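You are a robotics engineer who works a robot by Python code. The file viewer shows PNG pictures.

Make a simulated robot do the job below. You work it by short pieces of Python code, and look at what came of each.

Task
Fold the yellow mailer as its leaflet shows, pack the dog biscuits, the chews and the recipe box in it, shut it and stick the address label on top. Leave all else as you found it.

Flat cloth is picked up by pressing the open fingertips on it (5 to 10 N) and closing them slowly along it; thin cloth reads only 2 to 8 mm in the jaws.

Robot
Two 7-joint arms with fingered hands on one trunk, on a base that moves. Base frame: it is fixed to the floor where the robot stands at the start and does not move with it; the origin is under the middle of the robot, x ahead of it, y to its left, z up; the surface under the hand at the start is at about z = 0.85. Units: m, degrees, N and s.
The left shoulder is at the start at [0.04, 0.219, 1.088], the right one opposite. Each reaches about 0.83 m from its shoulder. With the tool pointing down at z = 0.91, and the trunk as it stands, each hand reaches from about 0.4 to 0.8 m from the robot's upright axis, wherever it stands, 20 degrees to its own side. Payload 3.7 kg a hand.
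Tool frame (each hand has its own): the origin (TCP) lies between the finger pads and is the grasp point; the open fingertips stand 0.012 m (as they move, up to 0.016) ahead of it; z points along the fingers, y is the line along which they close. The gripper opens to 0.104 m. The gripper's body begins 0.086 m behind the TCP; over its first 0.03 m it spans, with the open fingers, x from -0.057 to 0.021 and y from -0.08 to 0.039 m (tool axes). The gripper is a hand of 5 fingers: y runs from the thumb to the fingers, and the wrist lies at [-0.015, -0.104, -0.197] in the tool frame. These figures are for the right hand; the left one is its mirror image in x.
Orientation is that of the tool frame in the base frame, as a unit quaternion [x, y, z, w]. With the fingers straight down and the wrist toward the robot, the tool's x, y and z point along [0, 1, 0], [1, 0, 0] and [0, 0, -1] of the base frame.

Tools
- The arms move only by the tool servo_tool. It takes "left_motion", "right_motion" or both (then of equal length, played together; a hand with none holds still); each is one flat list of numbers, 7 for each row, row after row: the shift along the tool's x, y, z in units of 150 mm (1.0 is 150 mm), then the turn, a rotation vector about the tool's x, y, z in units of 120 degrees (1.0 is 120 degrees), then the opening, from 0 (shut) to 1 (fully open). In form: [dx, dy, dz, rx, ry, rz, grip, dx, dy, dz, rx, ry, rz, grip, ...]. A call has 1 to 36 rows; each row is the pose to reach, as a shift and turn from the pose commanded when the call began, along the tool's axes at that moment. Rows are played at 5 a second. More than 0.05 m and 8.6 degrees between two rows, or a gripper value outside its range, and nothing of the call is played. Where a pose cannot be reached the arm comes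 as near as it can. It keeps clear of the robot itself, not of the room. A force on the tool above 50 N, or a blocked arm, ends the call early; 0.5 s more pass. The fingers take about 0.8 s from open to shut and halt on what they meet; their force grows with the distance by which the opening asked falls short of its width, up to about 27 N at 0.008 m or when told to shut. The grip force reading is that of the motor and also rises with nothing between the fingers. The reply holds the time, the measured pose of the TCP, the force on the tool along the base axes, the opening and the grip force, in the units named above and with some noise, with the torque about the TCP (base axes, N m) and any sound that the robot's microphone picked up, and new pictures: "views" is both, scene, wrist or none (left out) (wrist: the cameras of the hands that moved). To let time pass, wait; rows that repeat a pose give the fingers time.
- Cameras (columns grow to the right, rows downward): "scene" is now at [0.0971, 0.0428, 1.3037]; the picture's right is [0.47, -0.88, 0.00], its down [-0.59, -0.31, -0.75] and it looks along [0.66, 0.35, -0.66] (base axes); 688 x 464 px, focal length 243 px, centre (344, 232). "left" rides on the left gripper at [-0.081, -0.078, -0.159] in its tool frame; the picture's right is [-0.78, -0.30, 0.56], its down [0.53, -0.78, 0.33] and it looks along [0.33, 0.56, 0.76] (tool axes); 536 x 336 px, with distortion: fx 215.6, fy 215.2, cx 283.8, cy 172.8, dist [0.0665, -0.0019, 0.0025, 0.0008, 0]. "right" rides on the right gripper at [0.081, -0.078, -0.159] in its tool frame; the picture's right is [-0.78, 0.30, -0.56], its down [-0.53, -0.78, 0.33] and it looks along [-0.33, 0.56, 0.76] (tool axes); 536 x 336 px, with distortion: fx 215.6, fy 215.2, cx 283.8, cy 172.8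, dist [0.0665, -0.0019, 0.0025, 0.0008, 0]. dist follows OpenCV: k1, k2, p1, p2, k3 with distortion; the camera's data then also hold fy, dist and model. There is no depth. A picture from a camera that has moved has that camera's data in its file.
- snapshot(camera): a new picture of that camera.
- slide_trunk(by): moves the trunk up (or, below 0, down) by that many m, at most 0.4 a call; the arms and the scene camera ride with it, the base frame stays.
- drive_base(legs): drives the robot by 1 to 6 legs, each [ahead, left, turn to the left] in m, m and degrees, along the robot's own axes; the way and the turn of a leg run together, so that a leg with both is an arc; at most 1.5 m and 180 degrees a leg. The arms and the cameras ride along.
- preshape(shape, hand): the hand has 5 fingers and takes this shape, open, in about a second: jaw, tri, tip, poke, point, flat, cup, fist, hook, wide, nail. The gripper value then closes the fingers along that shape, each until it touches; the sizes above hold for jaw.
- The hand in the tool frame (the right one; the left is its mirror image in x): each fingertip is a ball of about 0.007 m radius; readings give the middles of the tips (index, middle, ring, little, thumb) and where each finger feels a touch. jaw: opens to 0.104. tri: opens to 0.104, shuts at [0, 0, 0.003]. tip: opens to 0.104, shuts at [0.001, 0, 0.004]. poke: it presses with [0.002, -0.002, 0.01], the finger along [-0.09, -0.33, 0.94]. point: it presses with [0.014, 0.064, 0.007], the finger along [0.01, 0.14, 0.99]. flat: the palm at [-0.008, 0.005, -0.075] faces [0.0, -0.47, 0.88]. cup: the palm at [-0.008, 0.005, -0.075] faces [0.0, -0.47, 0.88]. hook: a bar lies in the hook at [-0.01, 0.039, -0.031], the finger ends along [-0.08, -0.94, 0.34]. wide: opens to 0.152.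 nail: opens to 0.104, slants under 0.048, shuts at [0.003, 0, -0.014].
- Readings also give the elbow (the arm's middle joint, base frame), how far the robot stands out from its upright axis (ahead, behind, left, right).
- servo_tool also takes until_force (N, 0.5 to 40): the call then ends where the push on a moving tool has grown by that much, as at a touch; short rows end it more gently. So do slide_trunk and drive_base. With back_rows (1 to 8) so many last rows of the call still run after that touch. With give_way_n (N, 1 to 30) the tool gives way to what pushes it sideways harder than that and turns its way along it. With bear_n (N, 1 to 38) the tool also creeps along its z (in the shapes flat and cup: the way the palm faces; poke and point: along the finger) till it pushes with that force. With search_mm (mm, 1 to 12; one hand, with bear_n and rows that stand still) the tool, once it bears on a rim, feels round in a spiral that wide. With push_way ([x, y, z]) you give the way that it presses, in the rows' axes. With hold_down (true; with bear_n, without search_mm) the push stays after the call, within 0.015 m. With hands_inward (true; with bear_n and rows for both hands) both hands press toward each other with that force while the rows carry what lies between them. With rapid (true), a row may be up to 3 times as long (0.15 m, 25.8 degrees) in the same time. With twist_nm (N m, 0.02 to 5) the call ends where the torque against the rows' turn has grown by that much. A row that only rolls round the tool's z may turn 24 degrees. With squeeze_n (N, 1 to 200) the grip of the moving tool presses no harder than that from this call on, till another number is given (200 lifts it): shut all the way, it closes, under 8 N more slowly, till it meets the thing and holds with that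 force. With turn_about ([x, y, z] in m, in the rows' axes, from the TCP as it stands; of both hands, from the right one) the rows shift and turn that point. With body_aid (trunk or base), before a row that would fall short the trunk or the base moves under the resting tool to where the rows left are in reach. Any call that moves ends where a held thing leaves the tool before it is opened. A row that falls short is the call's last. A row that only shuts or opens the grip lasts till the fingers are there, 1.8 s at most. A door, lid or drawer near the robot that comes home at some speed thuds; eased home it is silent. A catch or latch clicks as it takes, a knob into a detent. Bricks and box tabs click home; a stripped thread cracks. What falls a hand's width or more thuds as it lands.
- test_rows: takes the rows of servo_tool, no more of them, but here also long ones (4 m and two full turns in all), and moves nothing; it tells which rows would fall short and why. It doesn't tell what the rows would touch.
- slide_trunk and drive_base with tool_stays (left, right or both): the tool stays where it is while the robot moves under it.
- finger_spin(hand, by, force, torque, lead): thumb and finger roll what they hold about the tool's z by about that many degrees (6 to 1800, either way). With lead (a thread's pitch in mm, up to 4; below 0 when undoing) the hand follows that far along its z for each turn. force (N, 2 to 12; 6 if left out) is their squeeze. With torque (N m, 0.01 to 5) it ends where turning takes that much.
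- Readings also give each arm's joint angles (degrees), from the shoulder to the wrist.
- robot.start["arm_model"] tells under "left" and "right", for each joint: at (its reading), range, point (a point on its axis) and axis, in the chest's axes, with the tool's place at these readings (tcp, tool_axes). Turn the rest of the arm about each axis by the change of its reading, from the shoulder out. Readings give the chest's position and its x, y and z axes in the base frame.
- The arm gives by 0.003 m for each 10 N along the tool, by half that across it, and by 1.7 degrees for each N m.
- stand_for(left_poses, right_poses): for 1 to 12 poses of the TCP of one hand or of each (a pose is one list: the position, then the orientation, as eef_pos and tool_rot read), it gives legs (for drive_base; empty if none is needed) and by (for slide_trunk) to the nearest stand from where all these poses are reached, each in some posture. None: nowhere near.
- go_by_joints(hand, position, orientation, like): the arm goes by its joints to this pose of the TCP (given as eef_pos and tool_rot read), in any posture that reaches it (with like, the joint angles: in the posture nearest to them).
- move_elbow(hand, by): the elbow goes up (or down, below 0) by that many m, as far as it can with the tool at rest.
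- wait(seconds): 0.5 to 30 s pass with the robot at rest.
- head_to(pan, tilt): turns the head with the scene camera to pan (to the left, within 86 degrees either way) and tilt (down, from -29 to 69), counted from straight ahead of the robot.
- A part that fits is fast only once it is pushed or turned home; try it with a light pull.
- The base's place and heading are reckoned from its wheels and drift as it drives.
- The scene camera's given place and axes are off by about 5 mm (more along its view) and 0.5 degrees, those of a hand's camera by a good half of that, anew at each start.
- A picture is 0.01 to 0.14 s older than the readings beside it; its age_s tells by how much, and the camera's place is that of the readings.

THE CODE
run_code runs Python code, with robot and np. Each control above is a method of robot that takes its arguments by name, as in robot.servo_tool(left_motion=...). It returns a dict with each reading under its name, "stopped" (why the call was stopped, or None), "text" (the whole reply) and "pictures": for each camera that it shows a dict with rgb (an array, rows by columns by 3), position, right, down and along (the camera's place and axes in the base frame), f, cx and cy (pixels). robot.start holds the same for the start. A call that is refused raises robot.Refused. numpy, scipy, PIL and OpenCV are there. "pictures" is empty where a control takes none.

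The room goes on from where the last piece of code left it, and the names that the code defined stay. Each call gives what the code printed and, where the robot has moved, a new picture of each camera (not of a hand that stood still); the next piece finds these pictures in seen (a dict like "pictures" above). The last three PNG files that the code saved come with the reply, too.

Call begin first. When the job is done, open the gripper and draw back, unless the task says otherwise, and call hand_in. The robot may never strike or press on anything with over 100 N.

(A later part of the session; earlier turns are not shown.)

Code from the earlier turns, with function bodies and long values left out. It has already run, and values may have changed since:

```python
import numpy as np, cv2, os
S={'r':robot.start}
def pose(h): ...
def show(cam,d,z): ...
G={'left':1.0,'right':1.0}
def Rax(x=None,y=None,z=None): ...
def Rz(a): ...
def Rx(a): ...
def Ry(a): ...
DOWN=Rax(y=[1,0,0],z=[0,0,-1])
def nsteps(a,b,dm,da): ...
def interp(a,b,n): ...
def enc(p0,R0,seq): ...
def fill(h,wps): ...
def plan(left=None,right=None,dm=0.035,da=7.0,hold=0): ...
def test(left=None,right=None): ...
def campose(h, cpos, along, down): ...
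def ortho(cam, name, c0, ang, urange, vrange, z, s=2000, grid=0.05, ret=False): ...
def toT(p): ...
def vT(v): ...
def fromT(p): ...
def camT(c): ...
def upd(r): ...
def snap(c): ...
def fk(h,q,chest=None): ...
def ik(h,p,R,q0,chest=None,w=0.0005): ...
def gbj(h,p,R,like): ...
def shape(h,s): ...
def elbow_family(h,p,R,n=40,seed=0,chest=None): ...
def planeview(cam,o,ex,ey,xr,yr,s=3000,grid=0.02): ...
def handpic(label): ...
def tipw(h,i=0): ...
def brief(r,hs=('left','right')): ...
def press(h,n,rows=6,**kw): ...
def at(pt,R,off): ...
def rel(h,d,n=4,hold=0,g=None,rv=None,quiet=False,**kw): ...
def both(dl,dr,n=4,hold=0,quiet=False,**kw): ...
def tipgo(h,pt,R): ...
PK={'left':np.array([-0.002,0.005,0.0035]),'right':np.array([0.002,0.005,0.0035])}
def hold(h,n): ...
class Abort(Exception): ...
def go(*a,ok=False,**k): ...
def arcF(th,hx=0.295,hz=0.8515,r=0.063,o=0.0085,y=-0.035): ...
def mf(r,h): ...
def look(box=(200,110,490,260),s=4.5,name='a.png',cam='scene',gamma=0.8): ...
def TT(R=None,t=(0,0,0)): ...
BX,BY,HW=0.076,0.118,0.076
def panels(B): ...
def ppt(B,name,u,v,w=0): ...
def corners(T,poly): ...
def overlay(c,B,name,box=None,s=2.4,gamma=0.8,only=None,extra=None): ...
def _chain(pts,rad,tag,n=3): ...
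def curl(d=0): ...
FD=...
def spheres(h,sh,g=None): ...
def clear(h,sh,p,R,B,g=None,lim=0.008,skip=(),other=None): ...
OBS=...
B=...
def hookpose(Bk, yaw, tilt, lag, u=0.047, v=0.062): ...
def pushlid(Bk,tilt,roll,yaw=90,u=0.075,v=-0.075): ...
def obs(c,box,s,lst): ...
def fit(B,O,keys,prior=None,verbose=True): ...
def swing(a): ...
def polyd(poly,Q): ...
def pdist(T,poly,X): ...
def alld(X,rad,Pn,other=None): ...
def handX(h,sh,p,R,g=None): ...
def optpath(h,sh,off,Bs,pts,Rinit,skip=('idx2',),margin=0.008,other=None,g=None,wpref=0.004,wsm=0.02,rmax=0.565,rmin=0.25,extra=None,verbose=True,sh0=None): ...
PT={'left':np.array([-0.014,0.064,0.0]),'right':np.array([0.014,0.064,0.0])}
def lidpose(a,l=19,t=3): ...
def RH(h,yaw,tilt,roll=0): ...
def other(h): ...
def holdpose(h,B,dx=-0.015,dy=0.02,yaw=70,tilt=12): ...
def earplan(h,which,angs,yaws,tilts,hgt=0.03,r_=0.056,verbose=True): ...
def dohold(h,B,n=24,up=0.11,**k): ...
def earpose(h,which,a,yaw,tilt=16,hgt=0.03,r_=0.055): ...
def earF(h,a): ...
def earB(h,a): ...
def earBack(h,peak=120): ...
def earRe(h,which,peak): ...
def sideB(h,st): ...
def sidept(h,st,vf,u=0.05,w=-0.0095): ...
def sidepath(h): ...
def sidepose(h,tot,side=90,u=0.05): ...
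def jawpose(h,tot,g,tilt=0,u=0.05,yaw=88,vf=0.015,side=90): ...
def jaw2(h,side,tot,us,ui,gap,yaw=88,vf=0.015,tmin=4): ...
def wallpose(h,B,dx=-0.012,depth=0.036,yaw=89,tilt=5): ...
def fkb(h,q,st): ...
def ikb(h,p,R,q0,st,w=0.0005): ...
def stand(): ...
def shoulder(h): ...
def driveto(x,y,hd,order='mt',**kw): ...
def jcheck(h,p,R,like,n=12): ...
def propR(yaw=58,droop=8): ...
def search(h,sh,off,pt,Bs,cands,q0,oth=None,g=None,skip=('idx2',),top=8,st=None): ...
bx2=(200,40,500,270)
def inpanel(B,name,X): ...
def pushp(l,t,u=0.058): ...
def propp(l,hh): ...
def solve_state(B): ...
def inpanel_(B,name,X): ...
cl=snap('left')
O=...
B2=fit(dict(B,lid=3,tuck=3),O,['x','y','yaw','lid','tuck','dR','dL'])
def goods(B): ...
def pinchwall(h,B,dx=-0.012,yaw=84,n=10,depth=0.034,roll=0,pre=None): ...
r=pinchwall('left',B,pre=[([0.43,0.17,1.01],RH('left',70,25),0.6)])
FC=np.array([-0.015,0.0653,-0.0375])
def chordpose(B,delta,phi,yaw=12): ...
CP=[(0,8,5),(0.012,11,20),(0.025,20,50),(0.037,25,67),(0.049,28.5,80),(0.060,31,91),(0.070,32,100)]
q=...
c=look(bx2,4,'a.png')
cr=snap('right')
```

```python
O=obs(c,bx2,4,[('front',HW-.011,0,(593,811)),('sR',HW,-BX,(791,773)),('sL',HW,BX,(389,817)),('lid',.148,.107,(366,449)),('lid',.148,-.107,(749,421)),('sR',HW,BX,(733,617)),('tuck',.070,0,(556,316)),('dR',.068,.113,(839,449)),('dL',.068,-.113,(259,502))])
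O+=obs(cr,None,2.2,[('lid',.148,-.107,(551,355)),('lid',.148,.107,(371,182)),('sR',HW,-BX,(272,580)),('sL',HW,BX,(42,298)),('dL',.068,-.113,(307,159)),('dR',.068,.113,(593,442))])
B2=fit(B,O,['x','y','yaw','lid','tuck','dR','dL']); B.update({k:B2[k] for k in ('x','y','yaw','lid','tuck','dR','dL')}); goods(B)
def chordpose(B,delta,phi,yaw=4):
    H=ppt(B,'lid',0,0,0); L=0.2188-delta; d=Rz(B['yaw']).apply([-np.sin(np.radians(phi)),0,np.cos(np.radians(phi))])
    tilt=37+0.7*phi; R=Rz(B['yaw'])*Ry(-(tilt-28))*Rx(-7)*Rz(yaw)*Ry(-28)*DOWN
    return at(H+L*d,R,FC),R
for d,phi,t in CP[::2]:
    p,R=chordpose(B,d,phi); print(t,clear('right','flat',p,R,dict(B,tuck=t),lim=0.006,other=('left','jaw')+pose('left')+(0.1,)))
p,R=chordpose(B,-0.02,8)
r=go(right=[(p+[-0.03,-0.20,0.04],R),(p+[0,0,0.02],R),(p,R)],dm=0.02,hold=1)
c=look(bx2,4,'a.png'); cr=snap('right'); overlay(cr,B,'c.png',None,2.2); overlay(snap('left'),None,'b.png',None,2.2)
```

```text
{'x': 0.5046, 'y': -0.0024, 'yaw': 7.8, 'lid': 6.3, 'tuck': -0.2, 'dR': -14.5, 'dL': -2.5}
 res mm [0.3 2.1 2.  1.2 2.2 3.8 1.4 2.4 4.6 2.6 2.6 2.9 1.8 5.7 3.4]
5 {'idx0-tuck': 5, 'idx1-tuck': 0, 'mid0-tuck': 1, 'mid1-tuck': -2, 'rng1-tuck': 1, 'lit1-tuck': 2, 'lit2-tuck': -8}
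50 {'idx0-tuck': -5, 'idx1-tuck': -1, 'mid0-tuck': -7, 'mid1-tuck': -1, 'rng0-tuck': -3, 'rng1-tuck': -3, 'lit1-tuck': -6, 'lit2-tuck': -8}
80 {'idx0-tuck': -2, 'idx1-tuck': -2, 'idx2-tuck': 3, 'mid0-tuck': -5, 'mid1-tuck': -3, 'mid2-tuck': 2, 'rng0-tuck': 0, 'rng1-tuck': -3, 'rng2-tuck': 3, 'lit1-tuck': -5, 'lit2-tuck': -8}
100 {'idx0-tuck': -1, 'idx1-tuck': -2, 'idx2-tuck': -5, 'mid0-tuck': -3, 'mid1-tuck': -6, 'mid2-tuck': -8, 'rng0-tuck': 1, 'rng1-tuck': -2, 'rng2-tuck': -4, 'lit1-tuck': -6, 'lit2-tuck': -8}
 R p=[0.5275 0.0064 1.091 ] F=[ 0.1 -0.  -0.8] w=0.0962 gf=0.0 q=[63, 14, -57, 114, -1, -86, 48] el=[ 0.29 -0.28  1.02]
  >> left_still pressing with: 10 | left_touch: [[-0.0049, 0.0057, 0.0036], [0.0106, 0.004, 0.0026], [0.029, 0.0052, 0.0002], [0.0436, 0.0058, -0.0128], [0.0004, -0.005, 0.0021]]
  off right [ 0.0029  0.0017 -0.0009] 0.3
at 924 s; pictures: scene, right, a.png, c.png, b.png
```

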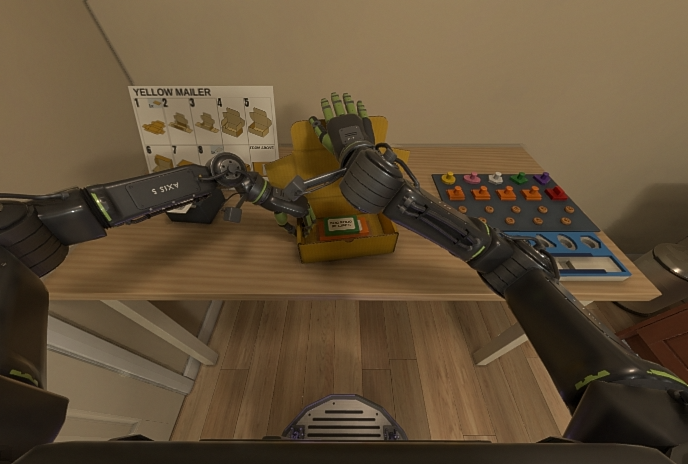

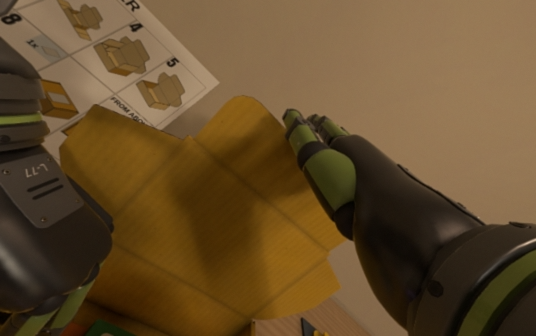

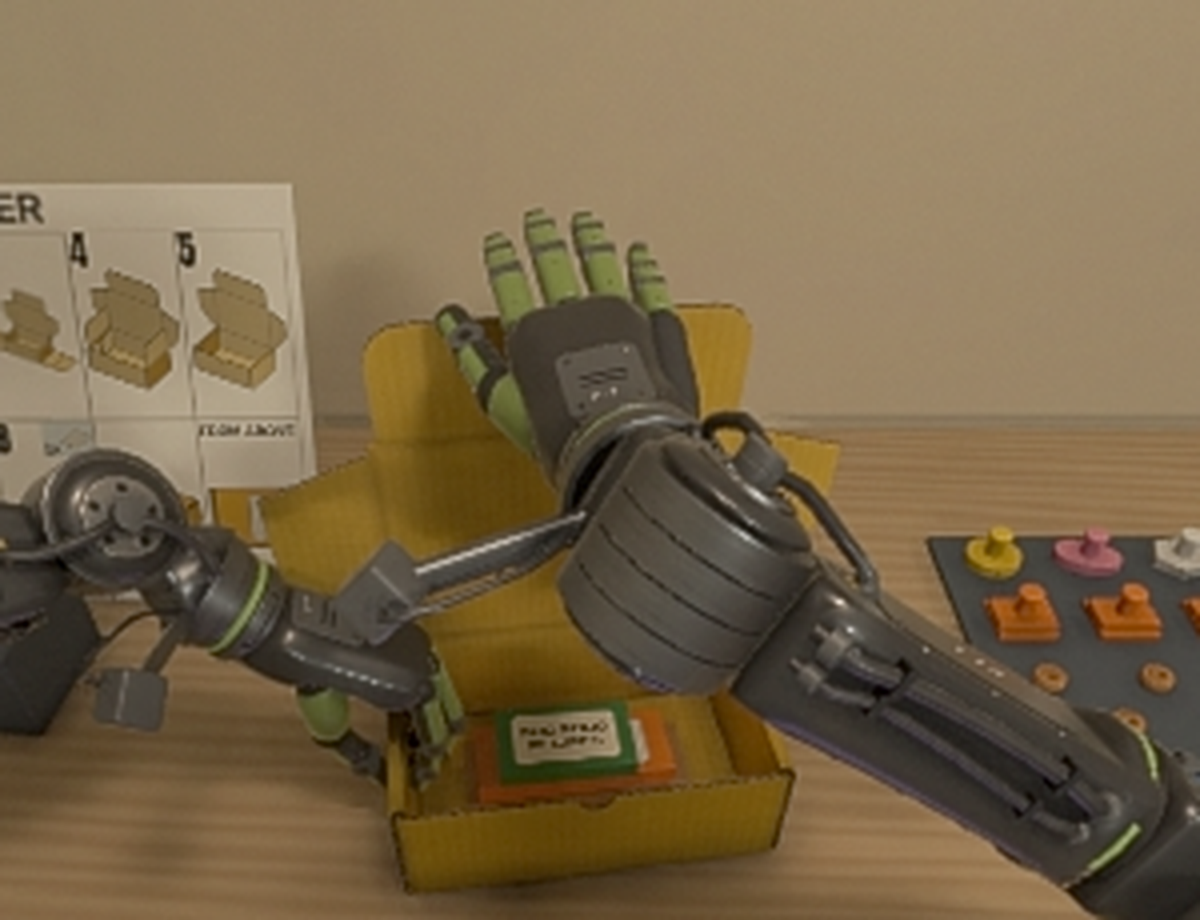

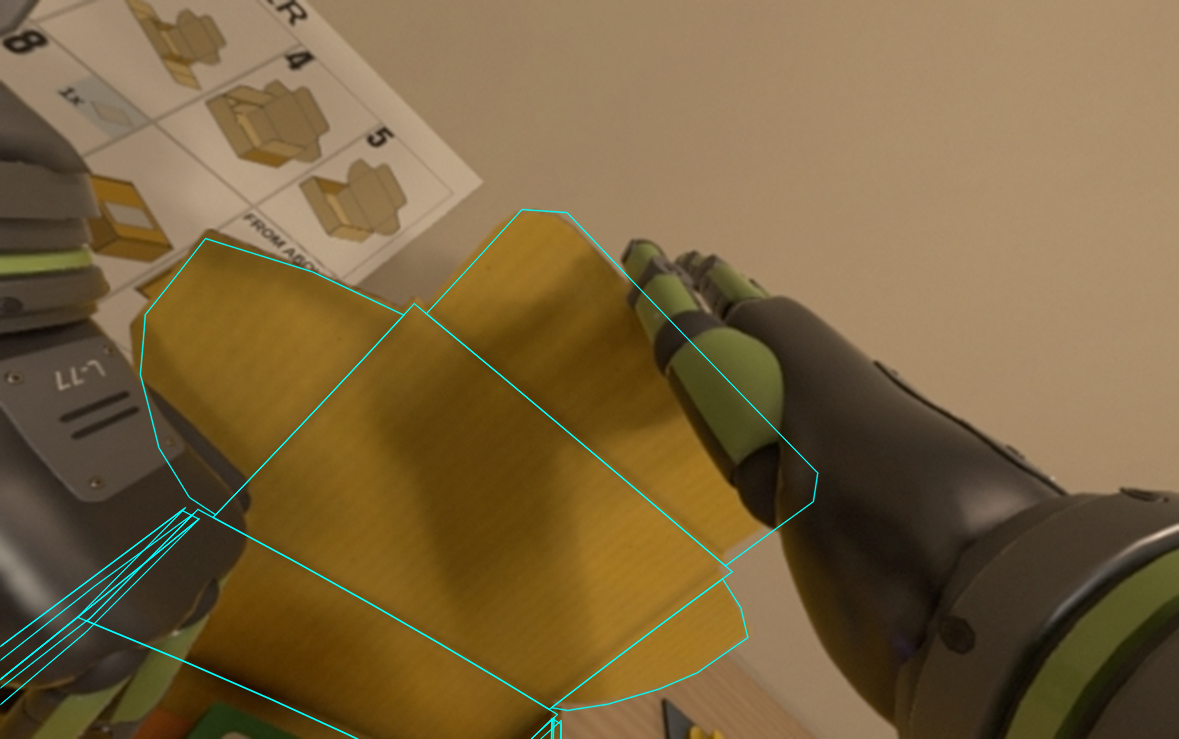

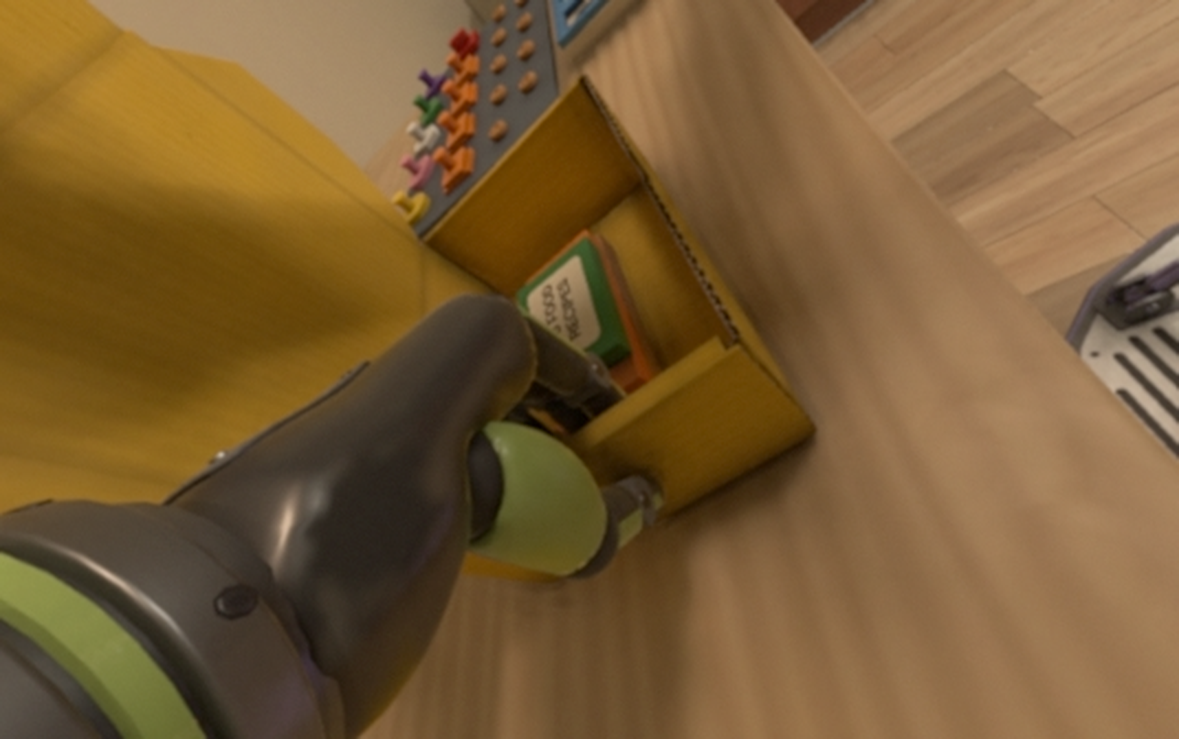

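```python
r=go(right=[chordpose(B,0.001,7.5)],dm=0.004,hold=1)
r=go(right=[chordpose(B,0.004,12),chordpose(B,0.007,17)],dm=0.004,da=2,hold=1)
r=go(right=[chordpose(B,0.024,21)],dm=0.003,da=2,hold=1,until_force=22)
c=look(bx2,4,'a.png'); cr=snap('right'); overlay(cr,dict(B,tuck=45),'c.png',None,2.2)
```

```text
R p=[0.5284 0.0043 1.0726] F=[ 0.5 -0.3  1. ] w=0.0001 gf=0.0 q=[60, 15, -58, 114, -4, -85, 49] el=[ 0.28 -0.29  1.01]
  >> left_still pressing with: 10 | left_touch: [[-0.0027, 0.0036, 0.0033], [0.0111, 0.0042, 0.0029], [0.0277, 0.0045, -0.001], [0.0436, 0.0052, -0.0119], [0.0008, -0.0047, 0.0017]] | right_touch: [[0.0131, 0.0769, -0.0345], -, -, -, -]
 R p=[0.5022 0.0017 1.0597] F=[-1.  -0.6  6.8] w=0.0001 gf=0.1 q=[55, 18, -62, 121, -15, -82, 54] el=[ 0.26 -0.31  0.98]
  >> left_still pressing with: 10 | left_touch: [[-0.0069, 0.004, 0.003], [0.0116, 0.0034, 0.0024], [0.0283, 0.004, -0.0006], [0.0428, 0.0052, -0.013], [-0.0009, -0.0048, 0.002]] | right_touch: [[0.0122, 0.0781, -0.0362], -, -, -, -]
  off right [-0.002  -0.0002  0.0038] 1.0
 R p=[0.5007 0.001  1.0334] F=[-3.1 -1.4  4. ] w=0.096 gf=0.1 q=[51, 20, -65, 120, -22, -79, 57] el=[ 0.25 -0.31  0.97]
  >> left_still pressing with: 10 | left_touch: [[-0.0061, 0.0029, 0.0033], [0.0116, 0.0037, 0.0035], [0.0276, 0.0043, -0.001], [0.0431, 0.0045, -0.013], [0.001, -0.0044, 0.0023]] | right_touch: [[0.0128, 0.0744, -0.0329], -, -, -, -]
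at 931 s; pictures: scene, right, a.png, c.png
```

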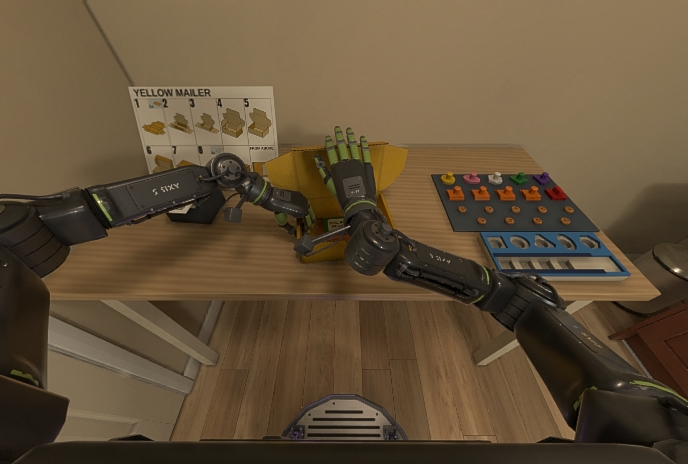

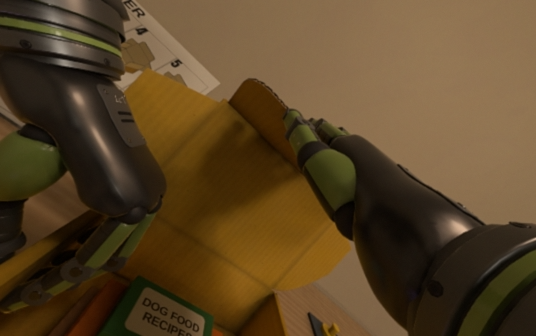

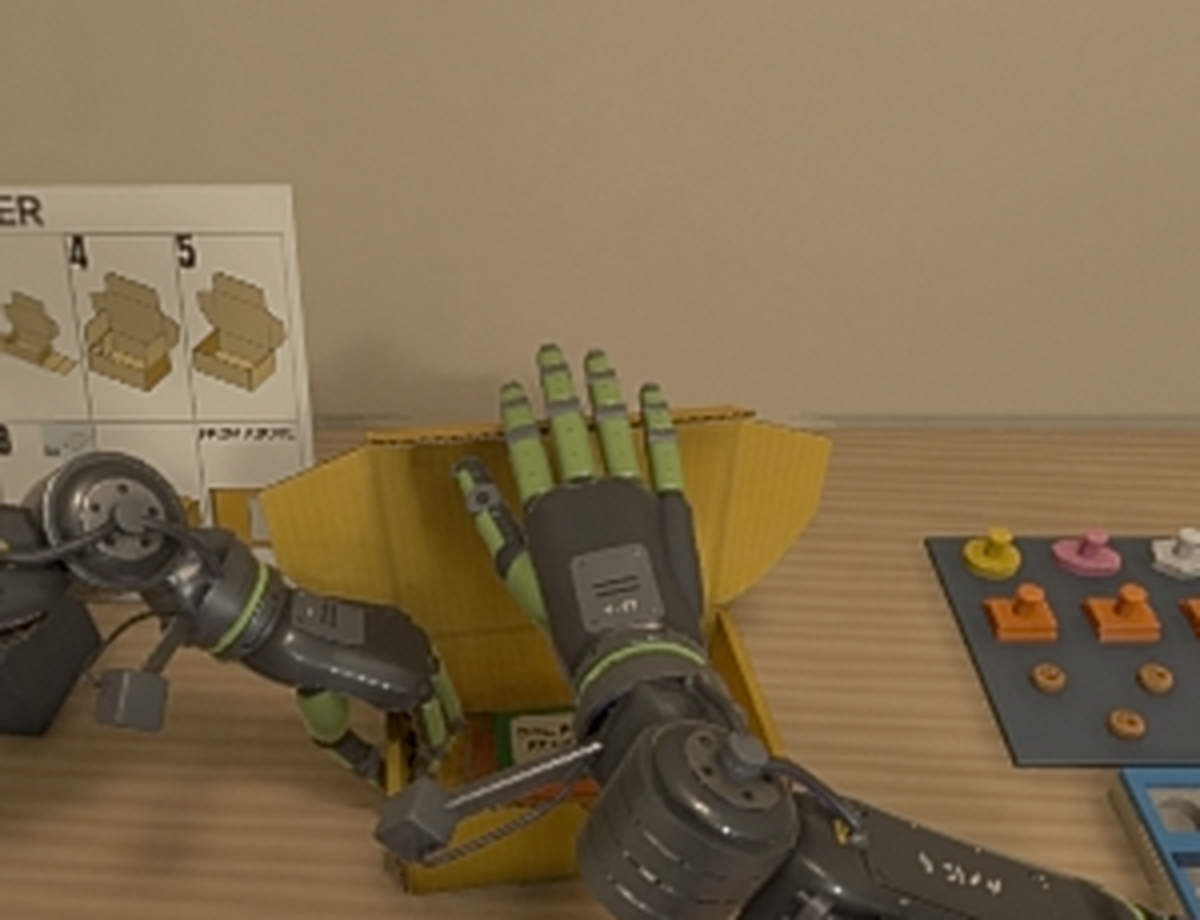

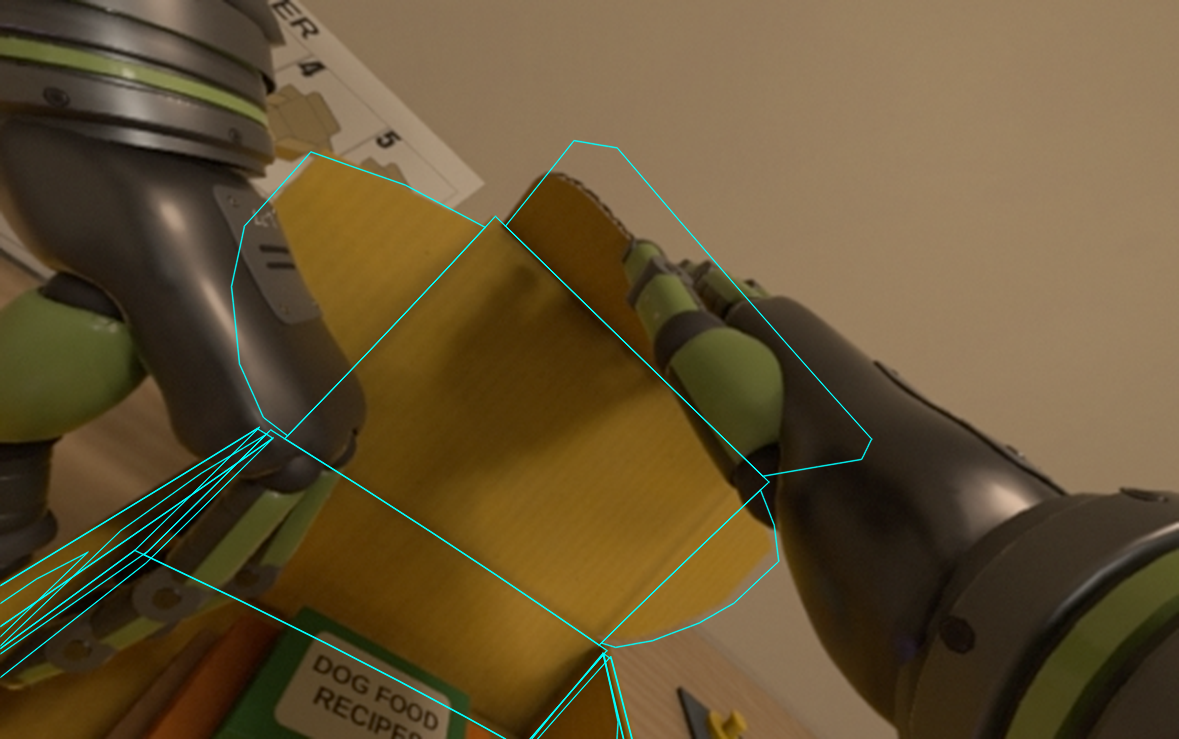

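```python
def tuckstate(h='right'):
    p,R=pose(h); T=[t for t in S['r'][h+'_touch'] if t is not None and not isinstance(t,str)]; out=[]
    for t in T:
        X=p+R.apply(t); H=ppt(B,'lid',0,0,0); d=Rz(-B['yaw']).apply(X-H); L=np.hypot(d[0],d[2]); phi=np.degrees(np.arctan2(-d[0],d[2]))
        tt=np.degrees(np.arccos(np.clip((L*L-0.148**2-0.071**2)/(2*0.148*0.071),-1,1))); beta=np.degrees(np.arcsin(0.071*np.sin(np.radians(tt))/L))
        out.append((round(L,4),round(phi,1),'tuck',round(tt),'lid',round(phi-beta)))
    return out
print(S['r']['right_touch'],tuckstate())
r=go(right=[chordpose(B,0.037,26),chordpose(B,0.05,29.5)],dm=0.004,da=2,hold=1); print(tuckstate())
c=look(bx2,4,'a.png'); cr=snap('right'); overlay(cr,dict(B,tuck=85,lid=3),'c.png',None,2.2)
```

```text
[[0.0128, 0.0744, -0.0329], None, None, None, None] [(np.float64(0.1906), np.float64(18.4), 'tuck', 63, 'lid', -1)]
 R p=[ 0.4938 -0.0001  0.998 ] F=[-0.9 -1.9  3.7] w=0.096 gf=0.0 q=[46, 22, -71, 118, -37, -74, 65] el=[ 0.22 -0.32  0.94]
  >> left_still pressing with: 10 | left_touch: [[-0.0049, 0.0035, 0.0027], [0.0124, 0.0032, 0.0038], [0.0278, 0.0041, -0.0011], [0.0438, 0.005, -0.012], [-0.0001, -0.005, 0.0021]] | right_touch: [[0.0133, 0.0772, -0.0359], -, -, -, -]
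[(np.float64(0.1693), np.float64(26.7), 'tuck', 85, 'lid', 2)]
at 934 s; pictures: scene, right, a.png, c.png
```

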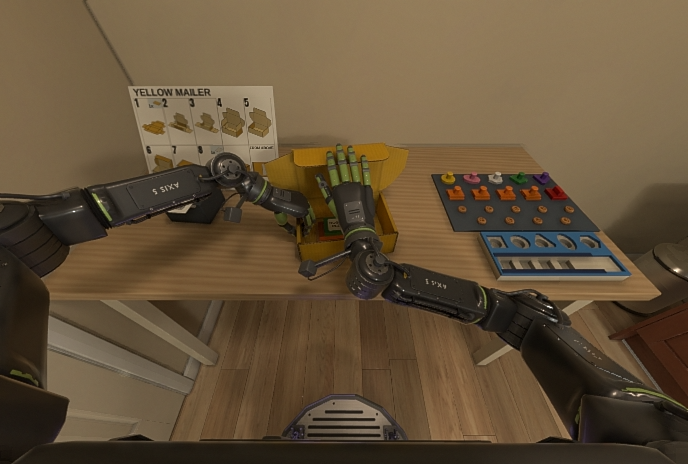

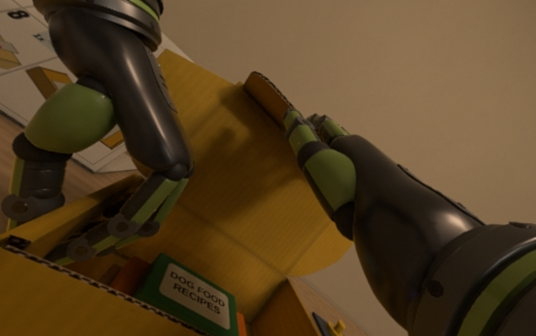

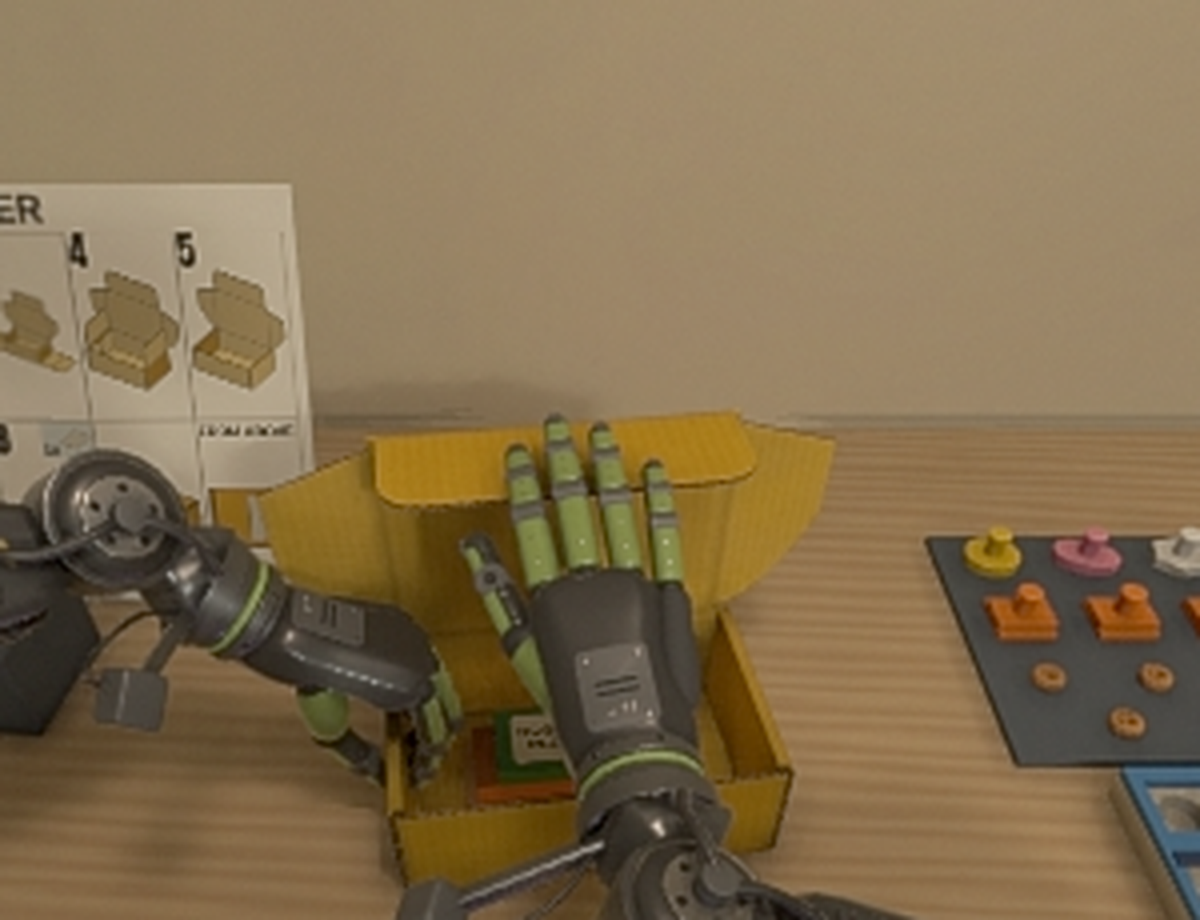

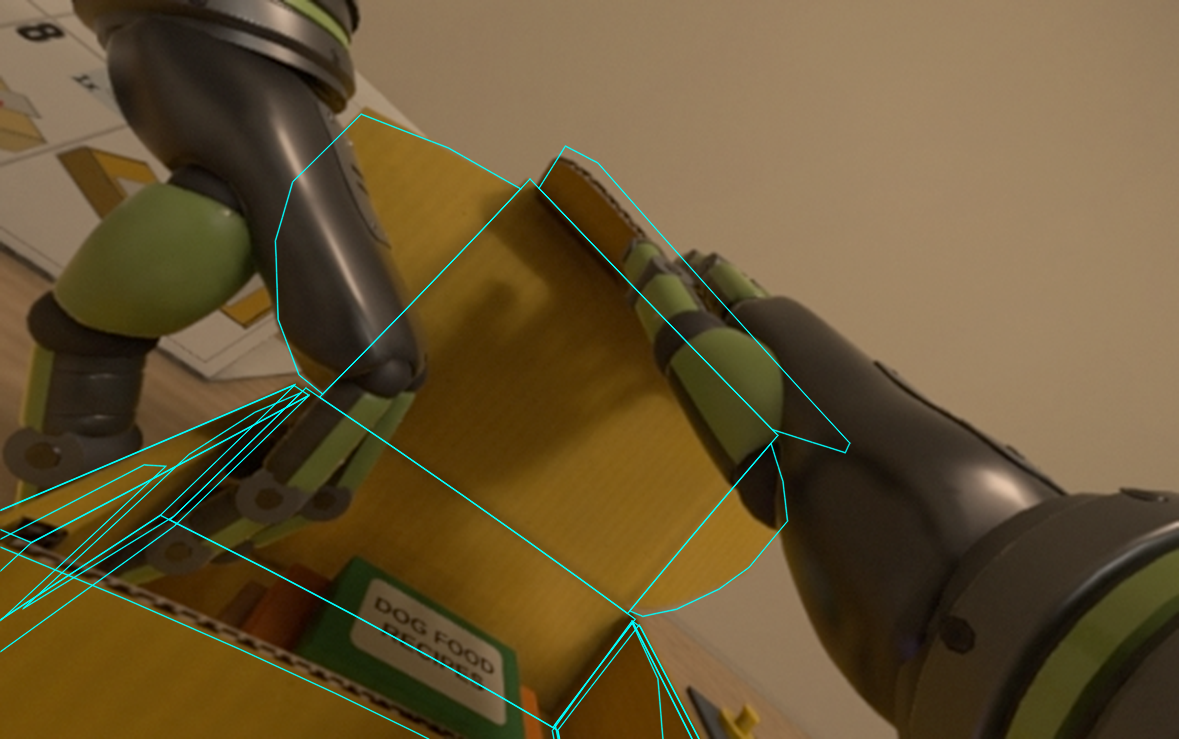

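```python
p0,R0=chordpose(B,0.05,29.5); p1,R1=chordpose(B,0.063,30.5)
p1=p1+R1.apply(FC)-R0.apply(FC)
r=go(right=[(p1,R0)],dm=0.004,hold=1); print(tuckstate())
cr=snap('right'); overlay(cr,dict(B,tuck=98,lid=3),'c.png',None,2.2)
r=go(right=[(p1+[-0.005,0,0.03],R0),(p1+[-0.02,-0.01,0.07],R0),(p1+[-0.06,-0.22,0.12],RH('right',40,40))],dm=0.015,hold=1)
c=look(bx2,4,'a.png'); cr=snap('right'); overlay(cr,dict(B,tuck=70,lid=4),'b.png',None,2.2)
```

```text
R p=[0.4986 0.0004 0.9846] F=[-1.1 -0.4  2.5] w=0.096 gf=0.0 q=[45, 22, -72, 116, -39, -73, 68] el=[ 0.22 -0.32  0.94]
  >> left_still pressing with: 10 | left_touch: [[-0.005, 0.0038, 0.0034], [0.0112, 0.0041, 0.0034], [0.0273, 0.0038, -0.0013], [0.0426, 0.0042, -0.0125], [0.0013, -0.0062, 0.001]] | right_touch: [[0.0127, 0.077, -0.0345], -, -, -, -]
[(np.float64(0.1542), np.float64(27.4), 'tuck', 99, 'lid', 0)]
 R p=[ 0.4418 -0.2157  1.1079] F=[-0.3 -0.1  0.4] w=0.096 gf=0.0 q=[68, 82, -57, 124, 91, -25, 3] el=[ 0.06 -0.53  1.14]
  >> left_still pressing with: 10 | left_touch: [[-0.0053, 0.0039, 0.0026], [0.0108, 0.0039, 0.0026], [0.028, 0.0043, -0.0009], [0.0432, 0.0047, -0.0128], [-0.0001, -0.0069, 0.0027]]
  off right [0.0031 0.0032 0.0017] 0.8
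at 940 s; pictures: scene, right, c.png, a.png, b.png
```

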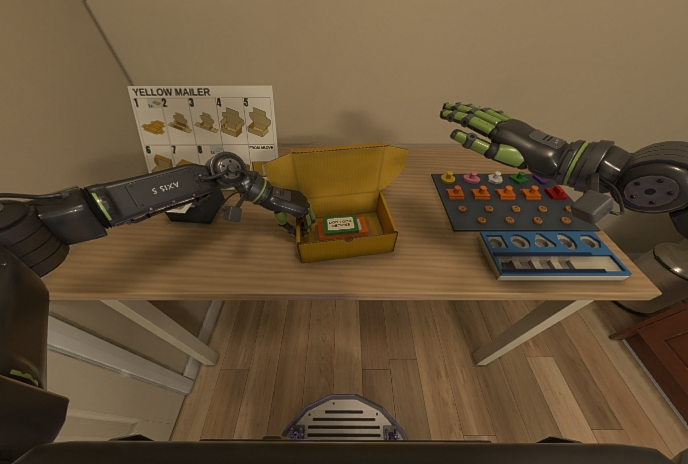

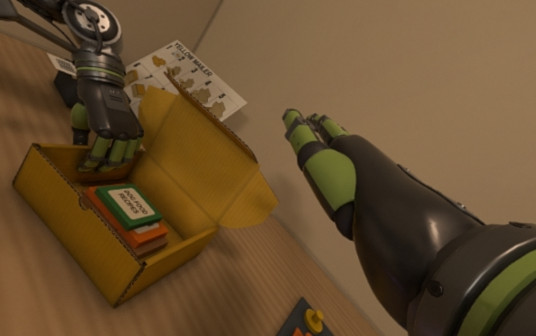

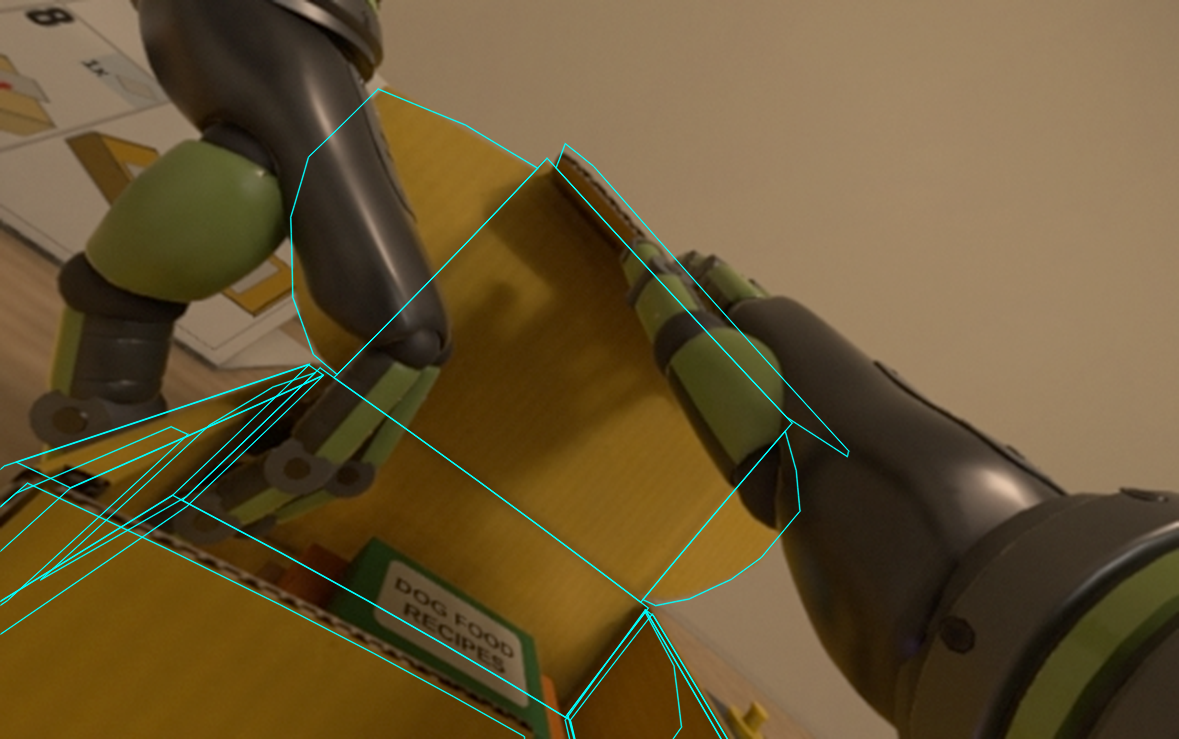

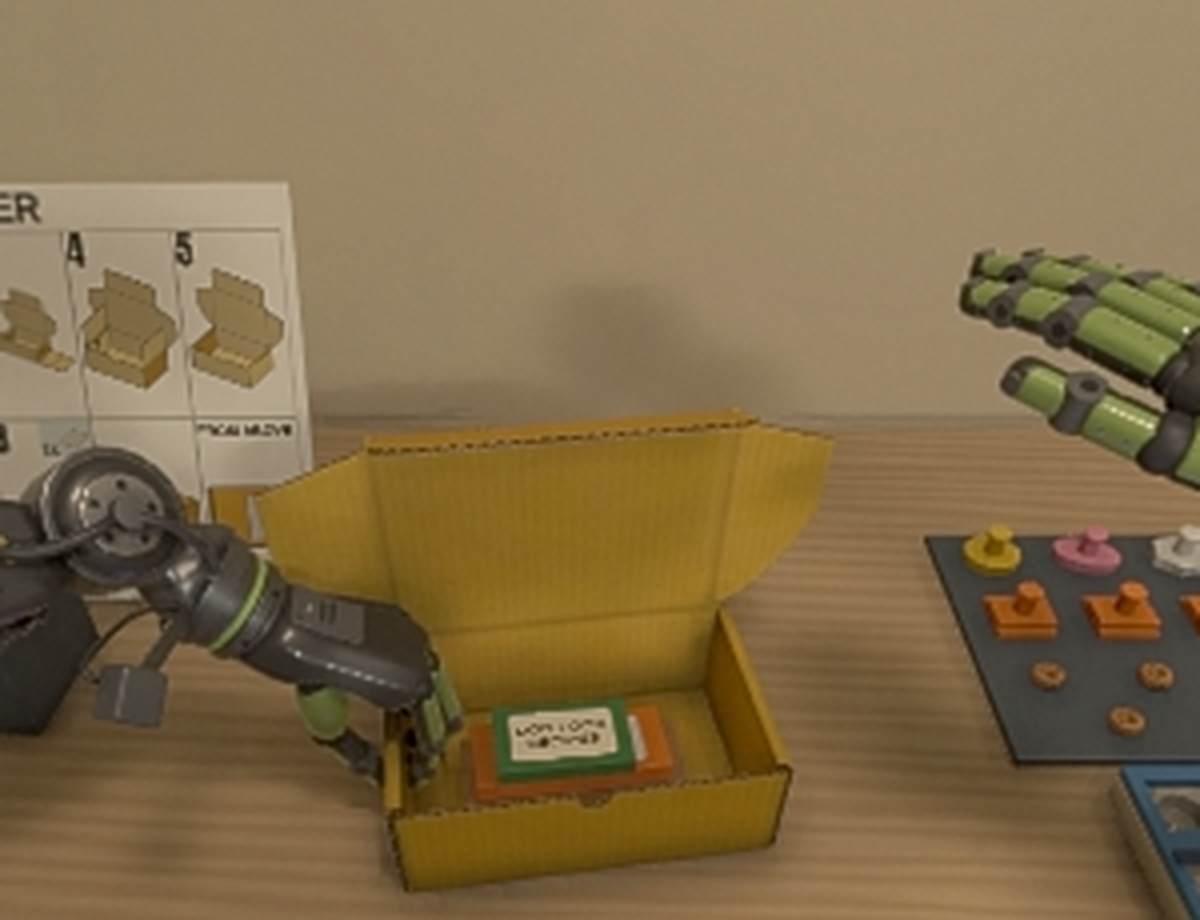

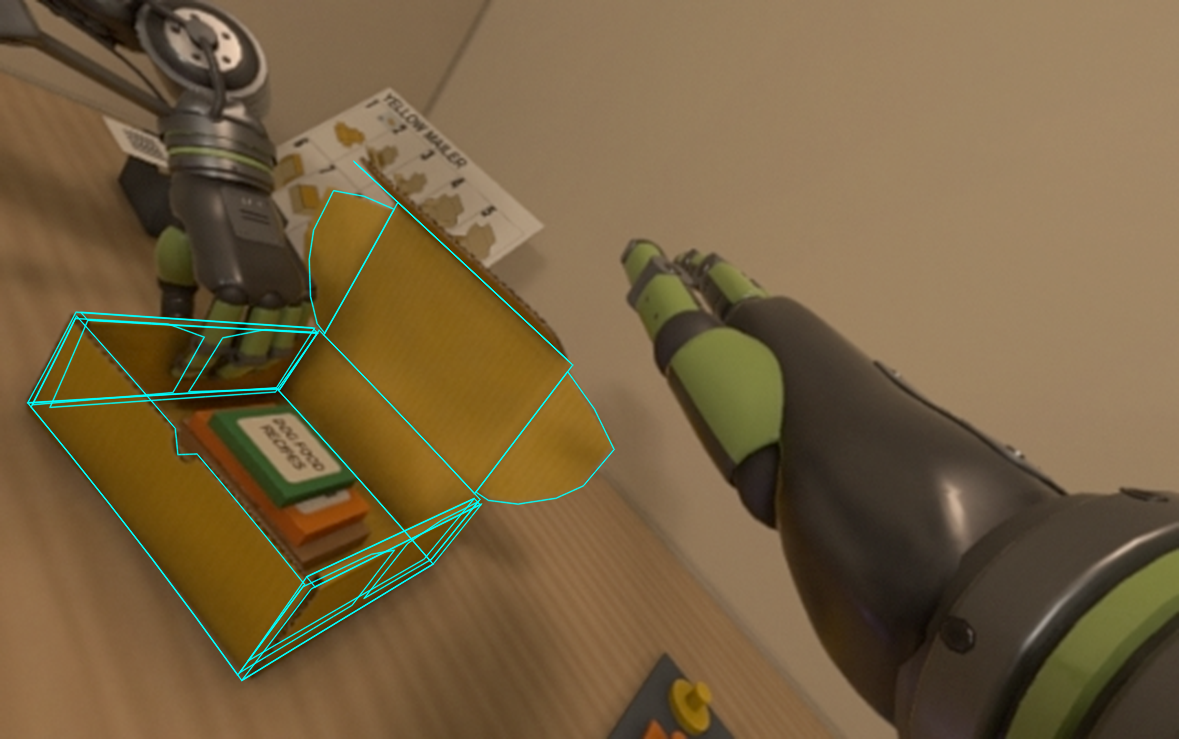

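```python
B['tuck']=67;B['lid']=4
print(B)
print(PT,PK,G,HW,BX)
print(OBS)
for k,v in panels(B).items(): print(k,v)
```

```text
{'x': 0.5046227651178573, 'y': -0.0023882572288641836, 'yaw': 7.820779658640329, 'front': 89, 'back': 89, 'eFR': 90, 'eFL': 88, 'eBL': 88, 'eBR': 90, 'lid': 4, 'tuck': 67, 'dL': -2.54078737565983, 'dR': -14.500830418625323, 'sL': 90, 'tL': 90, 'iL': 90, 'sR': 90, 'tR': 90, 'iR': 90}
{'left': array([-0.014,  0.064,  0.   ]), 'right': array([0.014, 0.064, 0.   ])} {'left': array([-0.002 ,  0.005 ,  0.0035]), 'right': array([0.002 , 0.005 , 0.0035])} {'left': 0.0, 'right': 1.0} 0.076 0.076
{'blue': ((0.36, -0.72, 0.85), (0.51, -0.355, 0.89)), 'mat': ((0.515, -0.74, 0.85), (0.795, -0.305, 0.865)), 'pegs': ((0.65, -0.74, 0.85), (0.795, -0.335, 0.9)), 'disp': ((0.525, 0.37, 0.85), (0.67, 0.502, 0.93)), 'leaf': ((0.7, 0.205, 0.85), (0.9, 0.65, 0.9)), 'wallL': ((-1, 0.708, 0), (1.2, 0.8, 2)), 'leaf2': ((0.73, 0.205, 0.9), (0.9, 0.65, 1.0)), 'leaf3': ((0.79, 0.205, 1.0), (0.9, 0.65, 1.12)), 'goods': ((0.47862276511785734, -0.073, 0.853), (0.5366227651178573, 0.073, 0.871)), 'goods2': ((0.4806227651178573, -0.064, 0.871), (0.5356227651178573, 0.064, 0.889)), 'goods3': ((0.4806227651178573, -0.04, 0.889), (0.5356227651178573, 0.05, 0.907))}
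base (array([[ 0.9907, -0.1361,  0.    ,  0.5046],
       [ 0.1361,  0.9907,  0.    , -0.0024],
       [ 0.    ,  0.    ,  1.    ,  0.8515],
       [ 0.    ,  0.    ,  0.    ,  1.    ]]), [(-0.076, -0.118), (0.076, -0.118), (0.076, 0.118), (-0.076, 0.118)])
front (array([[-0.0173,  0.1361,  0.9905,  0.4293],
       [-0.0024, -0.9907,  0.1361, -0.0127],
       [ 0.9998,  0.    ,  0.0175,  0.8515],
       [ 0.    ,  0.    ,  0.    ,  1.    ]]), [(0, -0.114), (0.076, -0.114), (0.076, -0.011), (0.065, 0), (0.076, 0.011), (0.076, 0.114), (0, 0.114)])
back (array([[ 0.0173, -0.1361, -0.9905,  0.5799],
       [ 0.0024,  0.9907, -0.1361,  0.008 ],
       [ 0.9998,  0.    ,  0.0175,  0.8515],
       [ 0.    ,  0.    ,  0.    ,  1.    ]]), [(0, -0.114), (0.077, -0.114), (0.077, 0.114), (0, 0.114)])
eFR (array([[ 0.9905,  0.0173, -0.1361,  0.4448],
       [ 0.1361,  0.0024,  0.9907, -0.1257],
       [ 0.0175, -0.9998, -0.    ,  0.8515],
       [ 0.    ,  0.    ,  0.    ,  1.    ]]), [(0, -0.002), (0.071, -0.002), (0.071, -0.06), (0.045, -0.072), (0, -0.074)])
eFL (array([[ 0.9852, -0.0173,  0.1706,  0.4138],
       [ 0.1705, -0.0024, -0.9853,  0.1002],
       [ 0.0174,  0.9998,  0.0006,  0.8515],
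       [ 0.    ,  0.    ,  0.    ,  1.    ]]), [(0, 0.002), (0.071, 0.002), (0.071, 0.06), (0.045, 0.072), (0, 0.074)])
eBL (array([[-0.9947, -0.0173,  0.1014,  0.5644],
       [-0.1014, -0.0024, -0.9948,  0.1209],
       [ 0.0174, -0.9998,  0.0006,  0.8515],
       [ 0.    ,  0.    ,  0.    ,  1.    ]]), [(0, -0.002), (0.071, -0.002), (0.071, -0.06), (0.045, -0.072), (0, -0.074)])
eBR (array([[-0.9905,  0.0173, -0.1361,  0.5954],
       [-0.1361,  0.0024,  0.9907, -0.105 ],
       [ 0.0175,  0.9998, -0.    ,  0.8515],
       [ 0.    ,  0.    ,  0.    ,  1.    ]]), [(0, 0.002), (0.071, 0.002), (0.071, 0.06), (0.045, 0.072), (0, 0.074)])
lid (array([[-0.0518, -0.1361, -0.9893,  0.5812],
       [-0.0071,  0.9907, -0.1359,  0.0081],
       [ 0.9986,  0.    , -0.0523,  0.9285],
       [ 0.    ,  0.    ,  0.    ,  1.    ]]), [(0, -0.107), (0.148, -0.107), (0.148, 0.107), (0, 0.107)])
tuck (array([[-0.931 , -0.1361, -0.3388,  0.5736],
       [-0.1279,  0.9907, -0.0465,  0.0071],
       [ 0.342 ,  0.    , -0.9397,  1.0763],
       [ 0.    ,  0.    ,  0.    ,  1.    ]]), [(0, -0.101), (0.06, -0.101), (0.072, -0.088), (0.072, 0.088), (0.06, 0.101), (0, 0.101)])
dL (array([[-0.0921,  0.0518, -0.9944,  0.5667],
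       [ 0.9957,  0.0071, -0.0918,  0.1141],
       [ 0.0023, -0.9986, -0.0523,  0.9285],
       [ 0.    ,  0.    ,  0.    ,  1.    ]]), [(0, -0.002), (0.013, -0.003), (0.035, -0.018), (0.057, -0.045), (0.068, -0.07), (0.068, -0.113), (0.035, -0.13), (0, -0.141)])
dR (array([[ 0.3795, -0.0518, -0.9238,  0.5958],
       [-0.9251, -0.0071, -0.3796, -0.0979],
       [ 0.0131,  0.9986, -0.0507,  0.9285],
       [ 0.    ,  0.    ,  0.    ,  1.    ]]), [(0, 0.002), (0.013, 0.003), (0.035, 0.018), (0.057, 0.045), (0.068, 0.07), (0.068, 0.113), (0.035, 0.13), (0, 0.141)])
sL (array([[-0.    , -0.9907,  0.1361,  0.4886],
       [ 0.    , -0.1361, -0.9907,  0.1145],
       [ 1.    ,  0.    ,  0.    ,  0.8515],
       [ 0.    ,  0.    ,  0.    ,  1.    ]]), [(0, -0.076), (0.076, -0.076), (0.076, 0.076), (0, 0.076)])
tL (array([[ 0.1361, -0.9907,  0.    ,  0.4886],
       [-0.9907, -0.1361, -0.    ,  0.1145],
       [ 0.    ,  0.    , -1.    ,  0.9275],
       [ 0.    ,  0.    ,  0.    ,  1.    ]]), [(0, -0.074), (0.0075, -0.074), (0.0075, 0.074), (0, 0.074)])
iL (array([[ 0.    , -0.9907, -0.1361,  0.4896],
       [-0.    , -0.1361,  0.9907,  0.1071],
       [-1.    ,  0.    , -0.    ,  0.9275],
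       [ 0.    ,  0.    ,  0.    ,  1.    ]]), [(0, -0.074), (0.074, -0.07), (0.074, 0.07), (0, 0.074)])
sR (array([[ 0.    ,  0.9907, -0.1361,  0.5207],
       [-0.    ,  0.1361,  0.9907, -0.1193],
       [ 1.    ,  0.    ,  0.    ,  0.8515],
       [ 0.    ,  0.    ,  0.    ,  1.    ]]), [(0, -0.076), (0.076, -0.076), (0.076, 0.076), (0, 0.076)])
tR (array([[-0.1361,  0.9907, -0.    ,  0.5207],
       [ 0.9907,  0.1361,  0.    , -0.1193],
       [ 0.    ,  0.    , -1.    ,  0.9275],
       [ 0.    ,  0.    ,  0.    ,  1.    ]]), [(0, -0.074), (0.0075, -0.074), (0.0075, 0.074), (0, 0.074)])
iR (array([[-0.    ,  0.9907,  0.1361,  0.5197],
       [ 0.    ,  0.1361, -0.9907, -0.1119],
       [-1.    ,  0.    , -0.    ,  0.9275],
       [ 0.    ,  0.    ,  0.    ,  1.    ]]), [(0, -0.074), (0.074, -0.07), (0.074, 0.07), (0, 0.074)])
at 940 s; pictures: none, as the robot has not moved
```

```python
bx2=(200,40,500,270)
c=snap('scene')
overlay(c,B,'o.png',bx2,4)
from PIL import Image
Image.fromarray(c['rgb']).resize((1376,928),Image.LANCZOS).save('full.png')
```

```text
at 940 s; pictures: o.png, full.png
```

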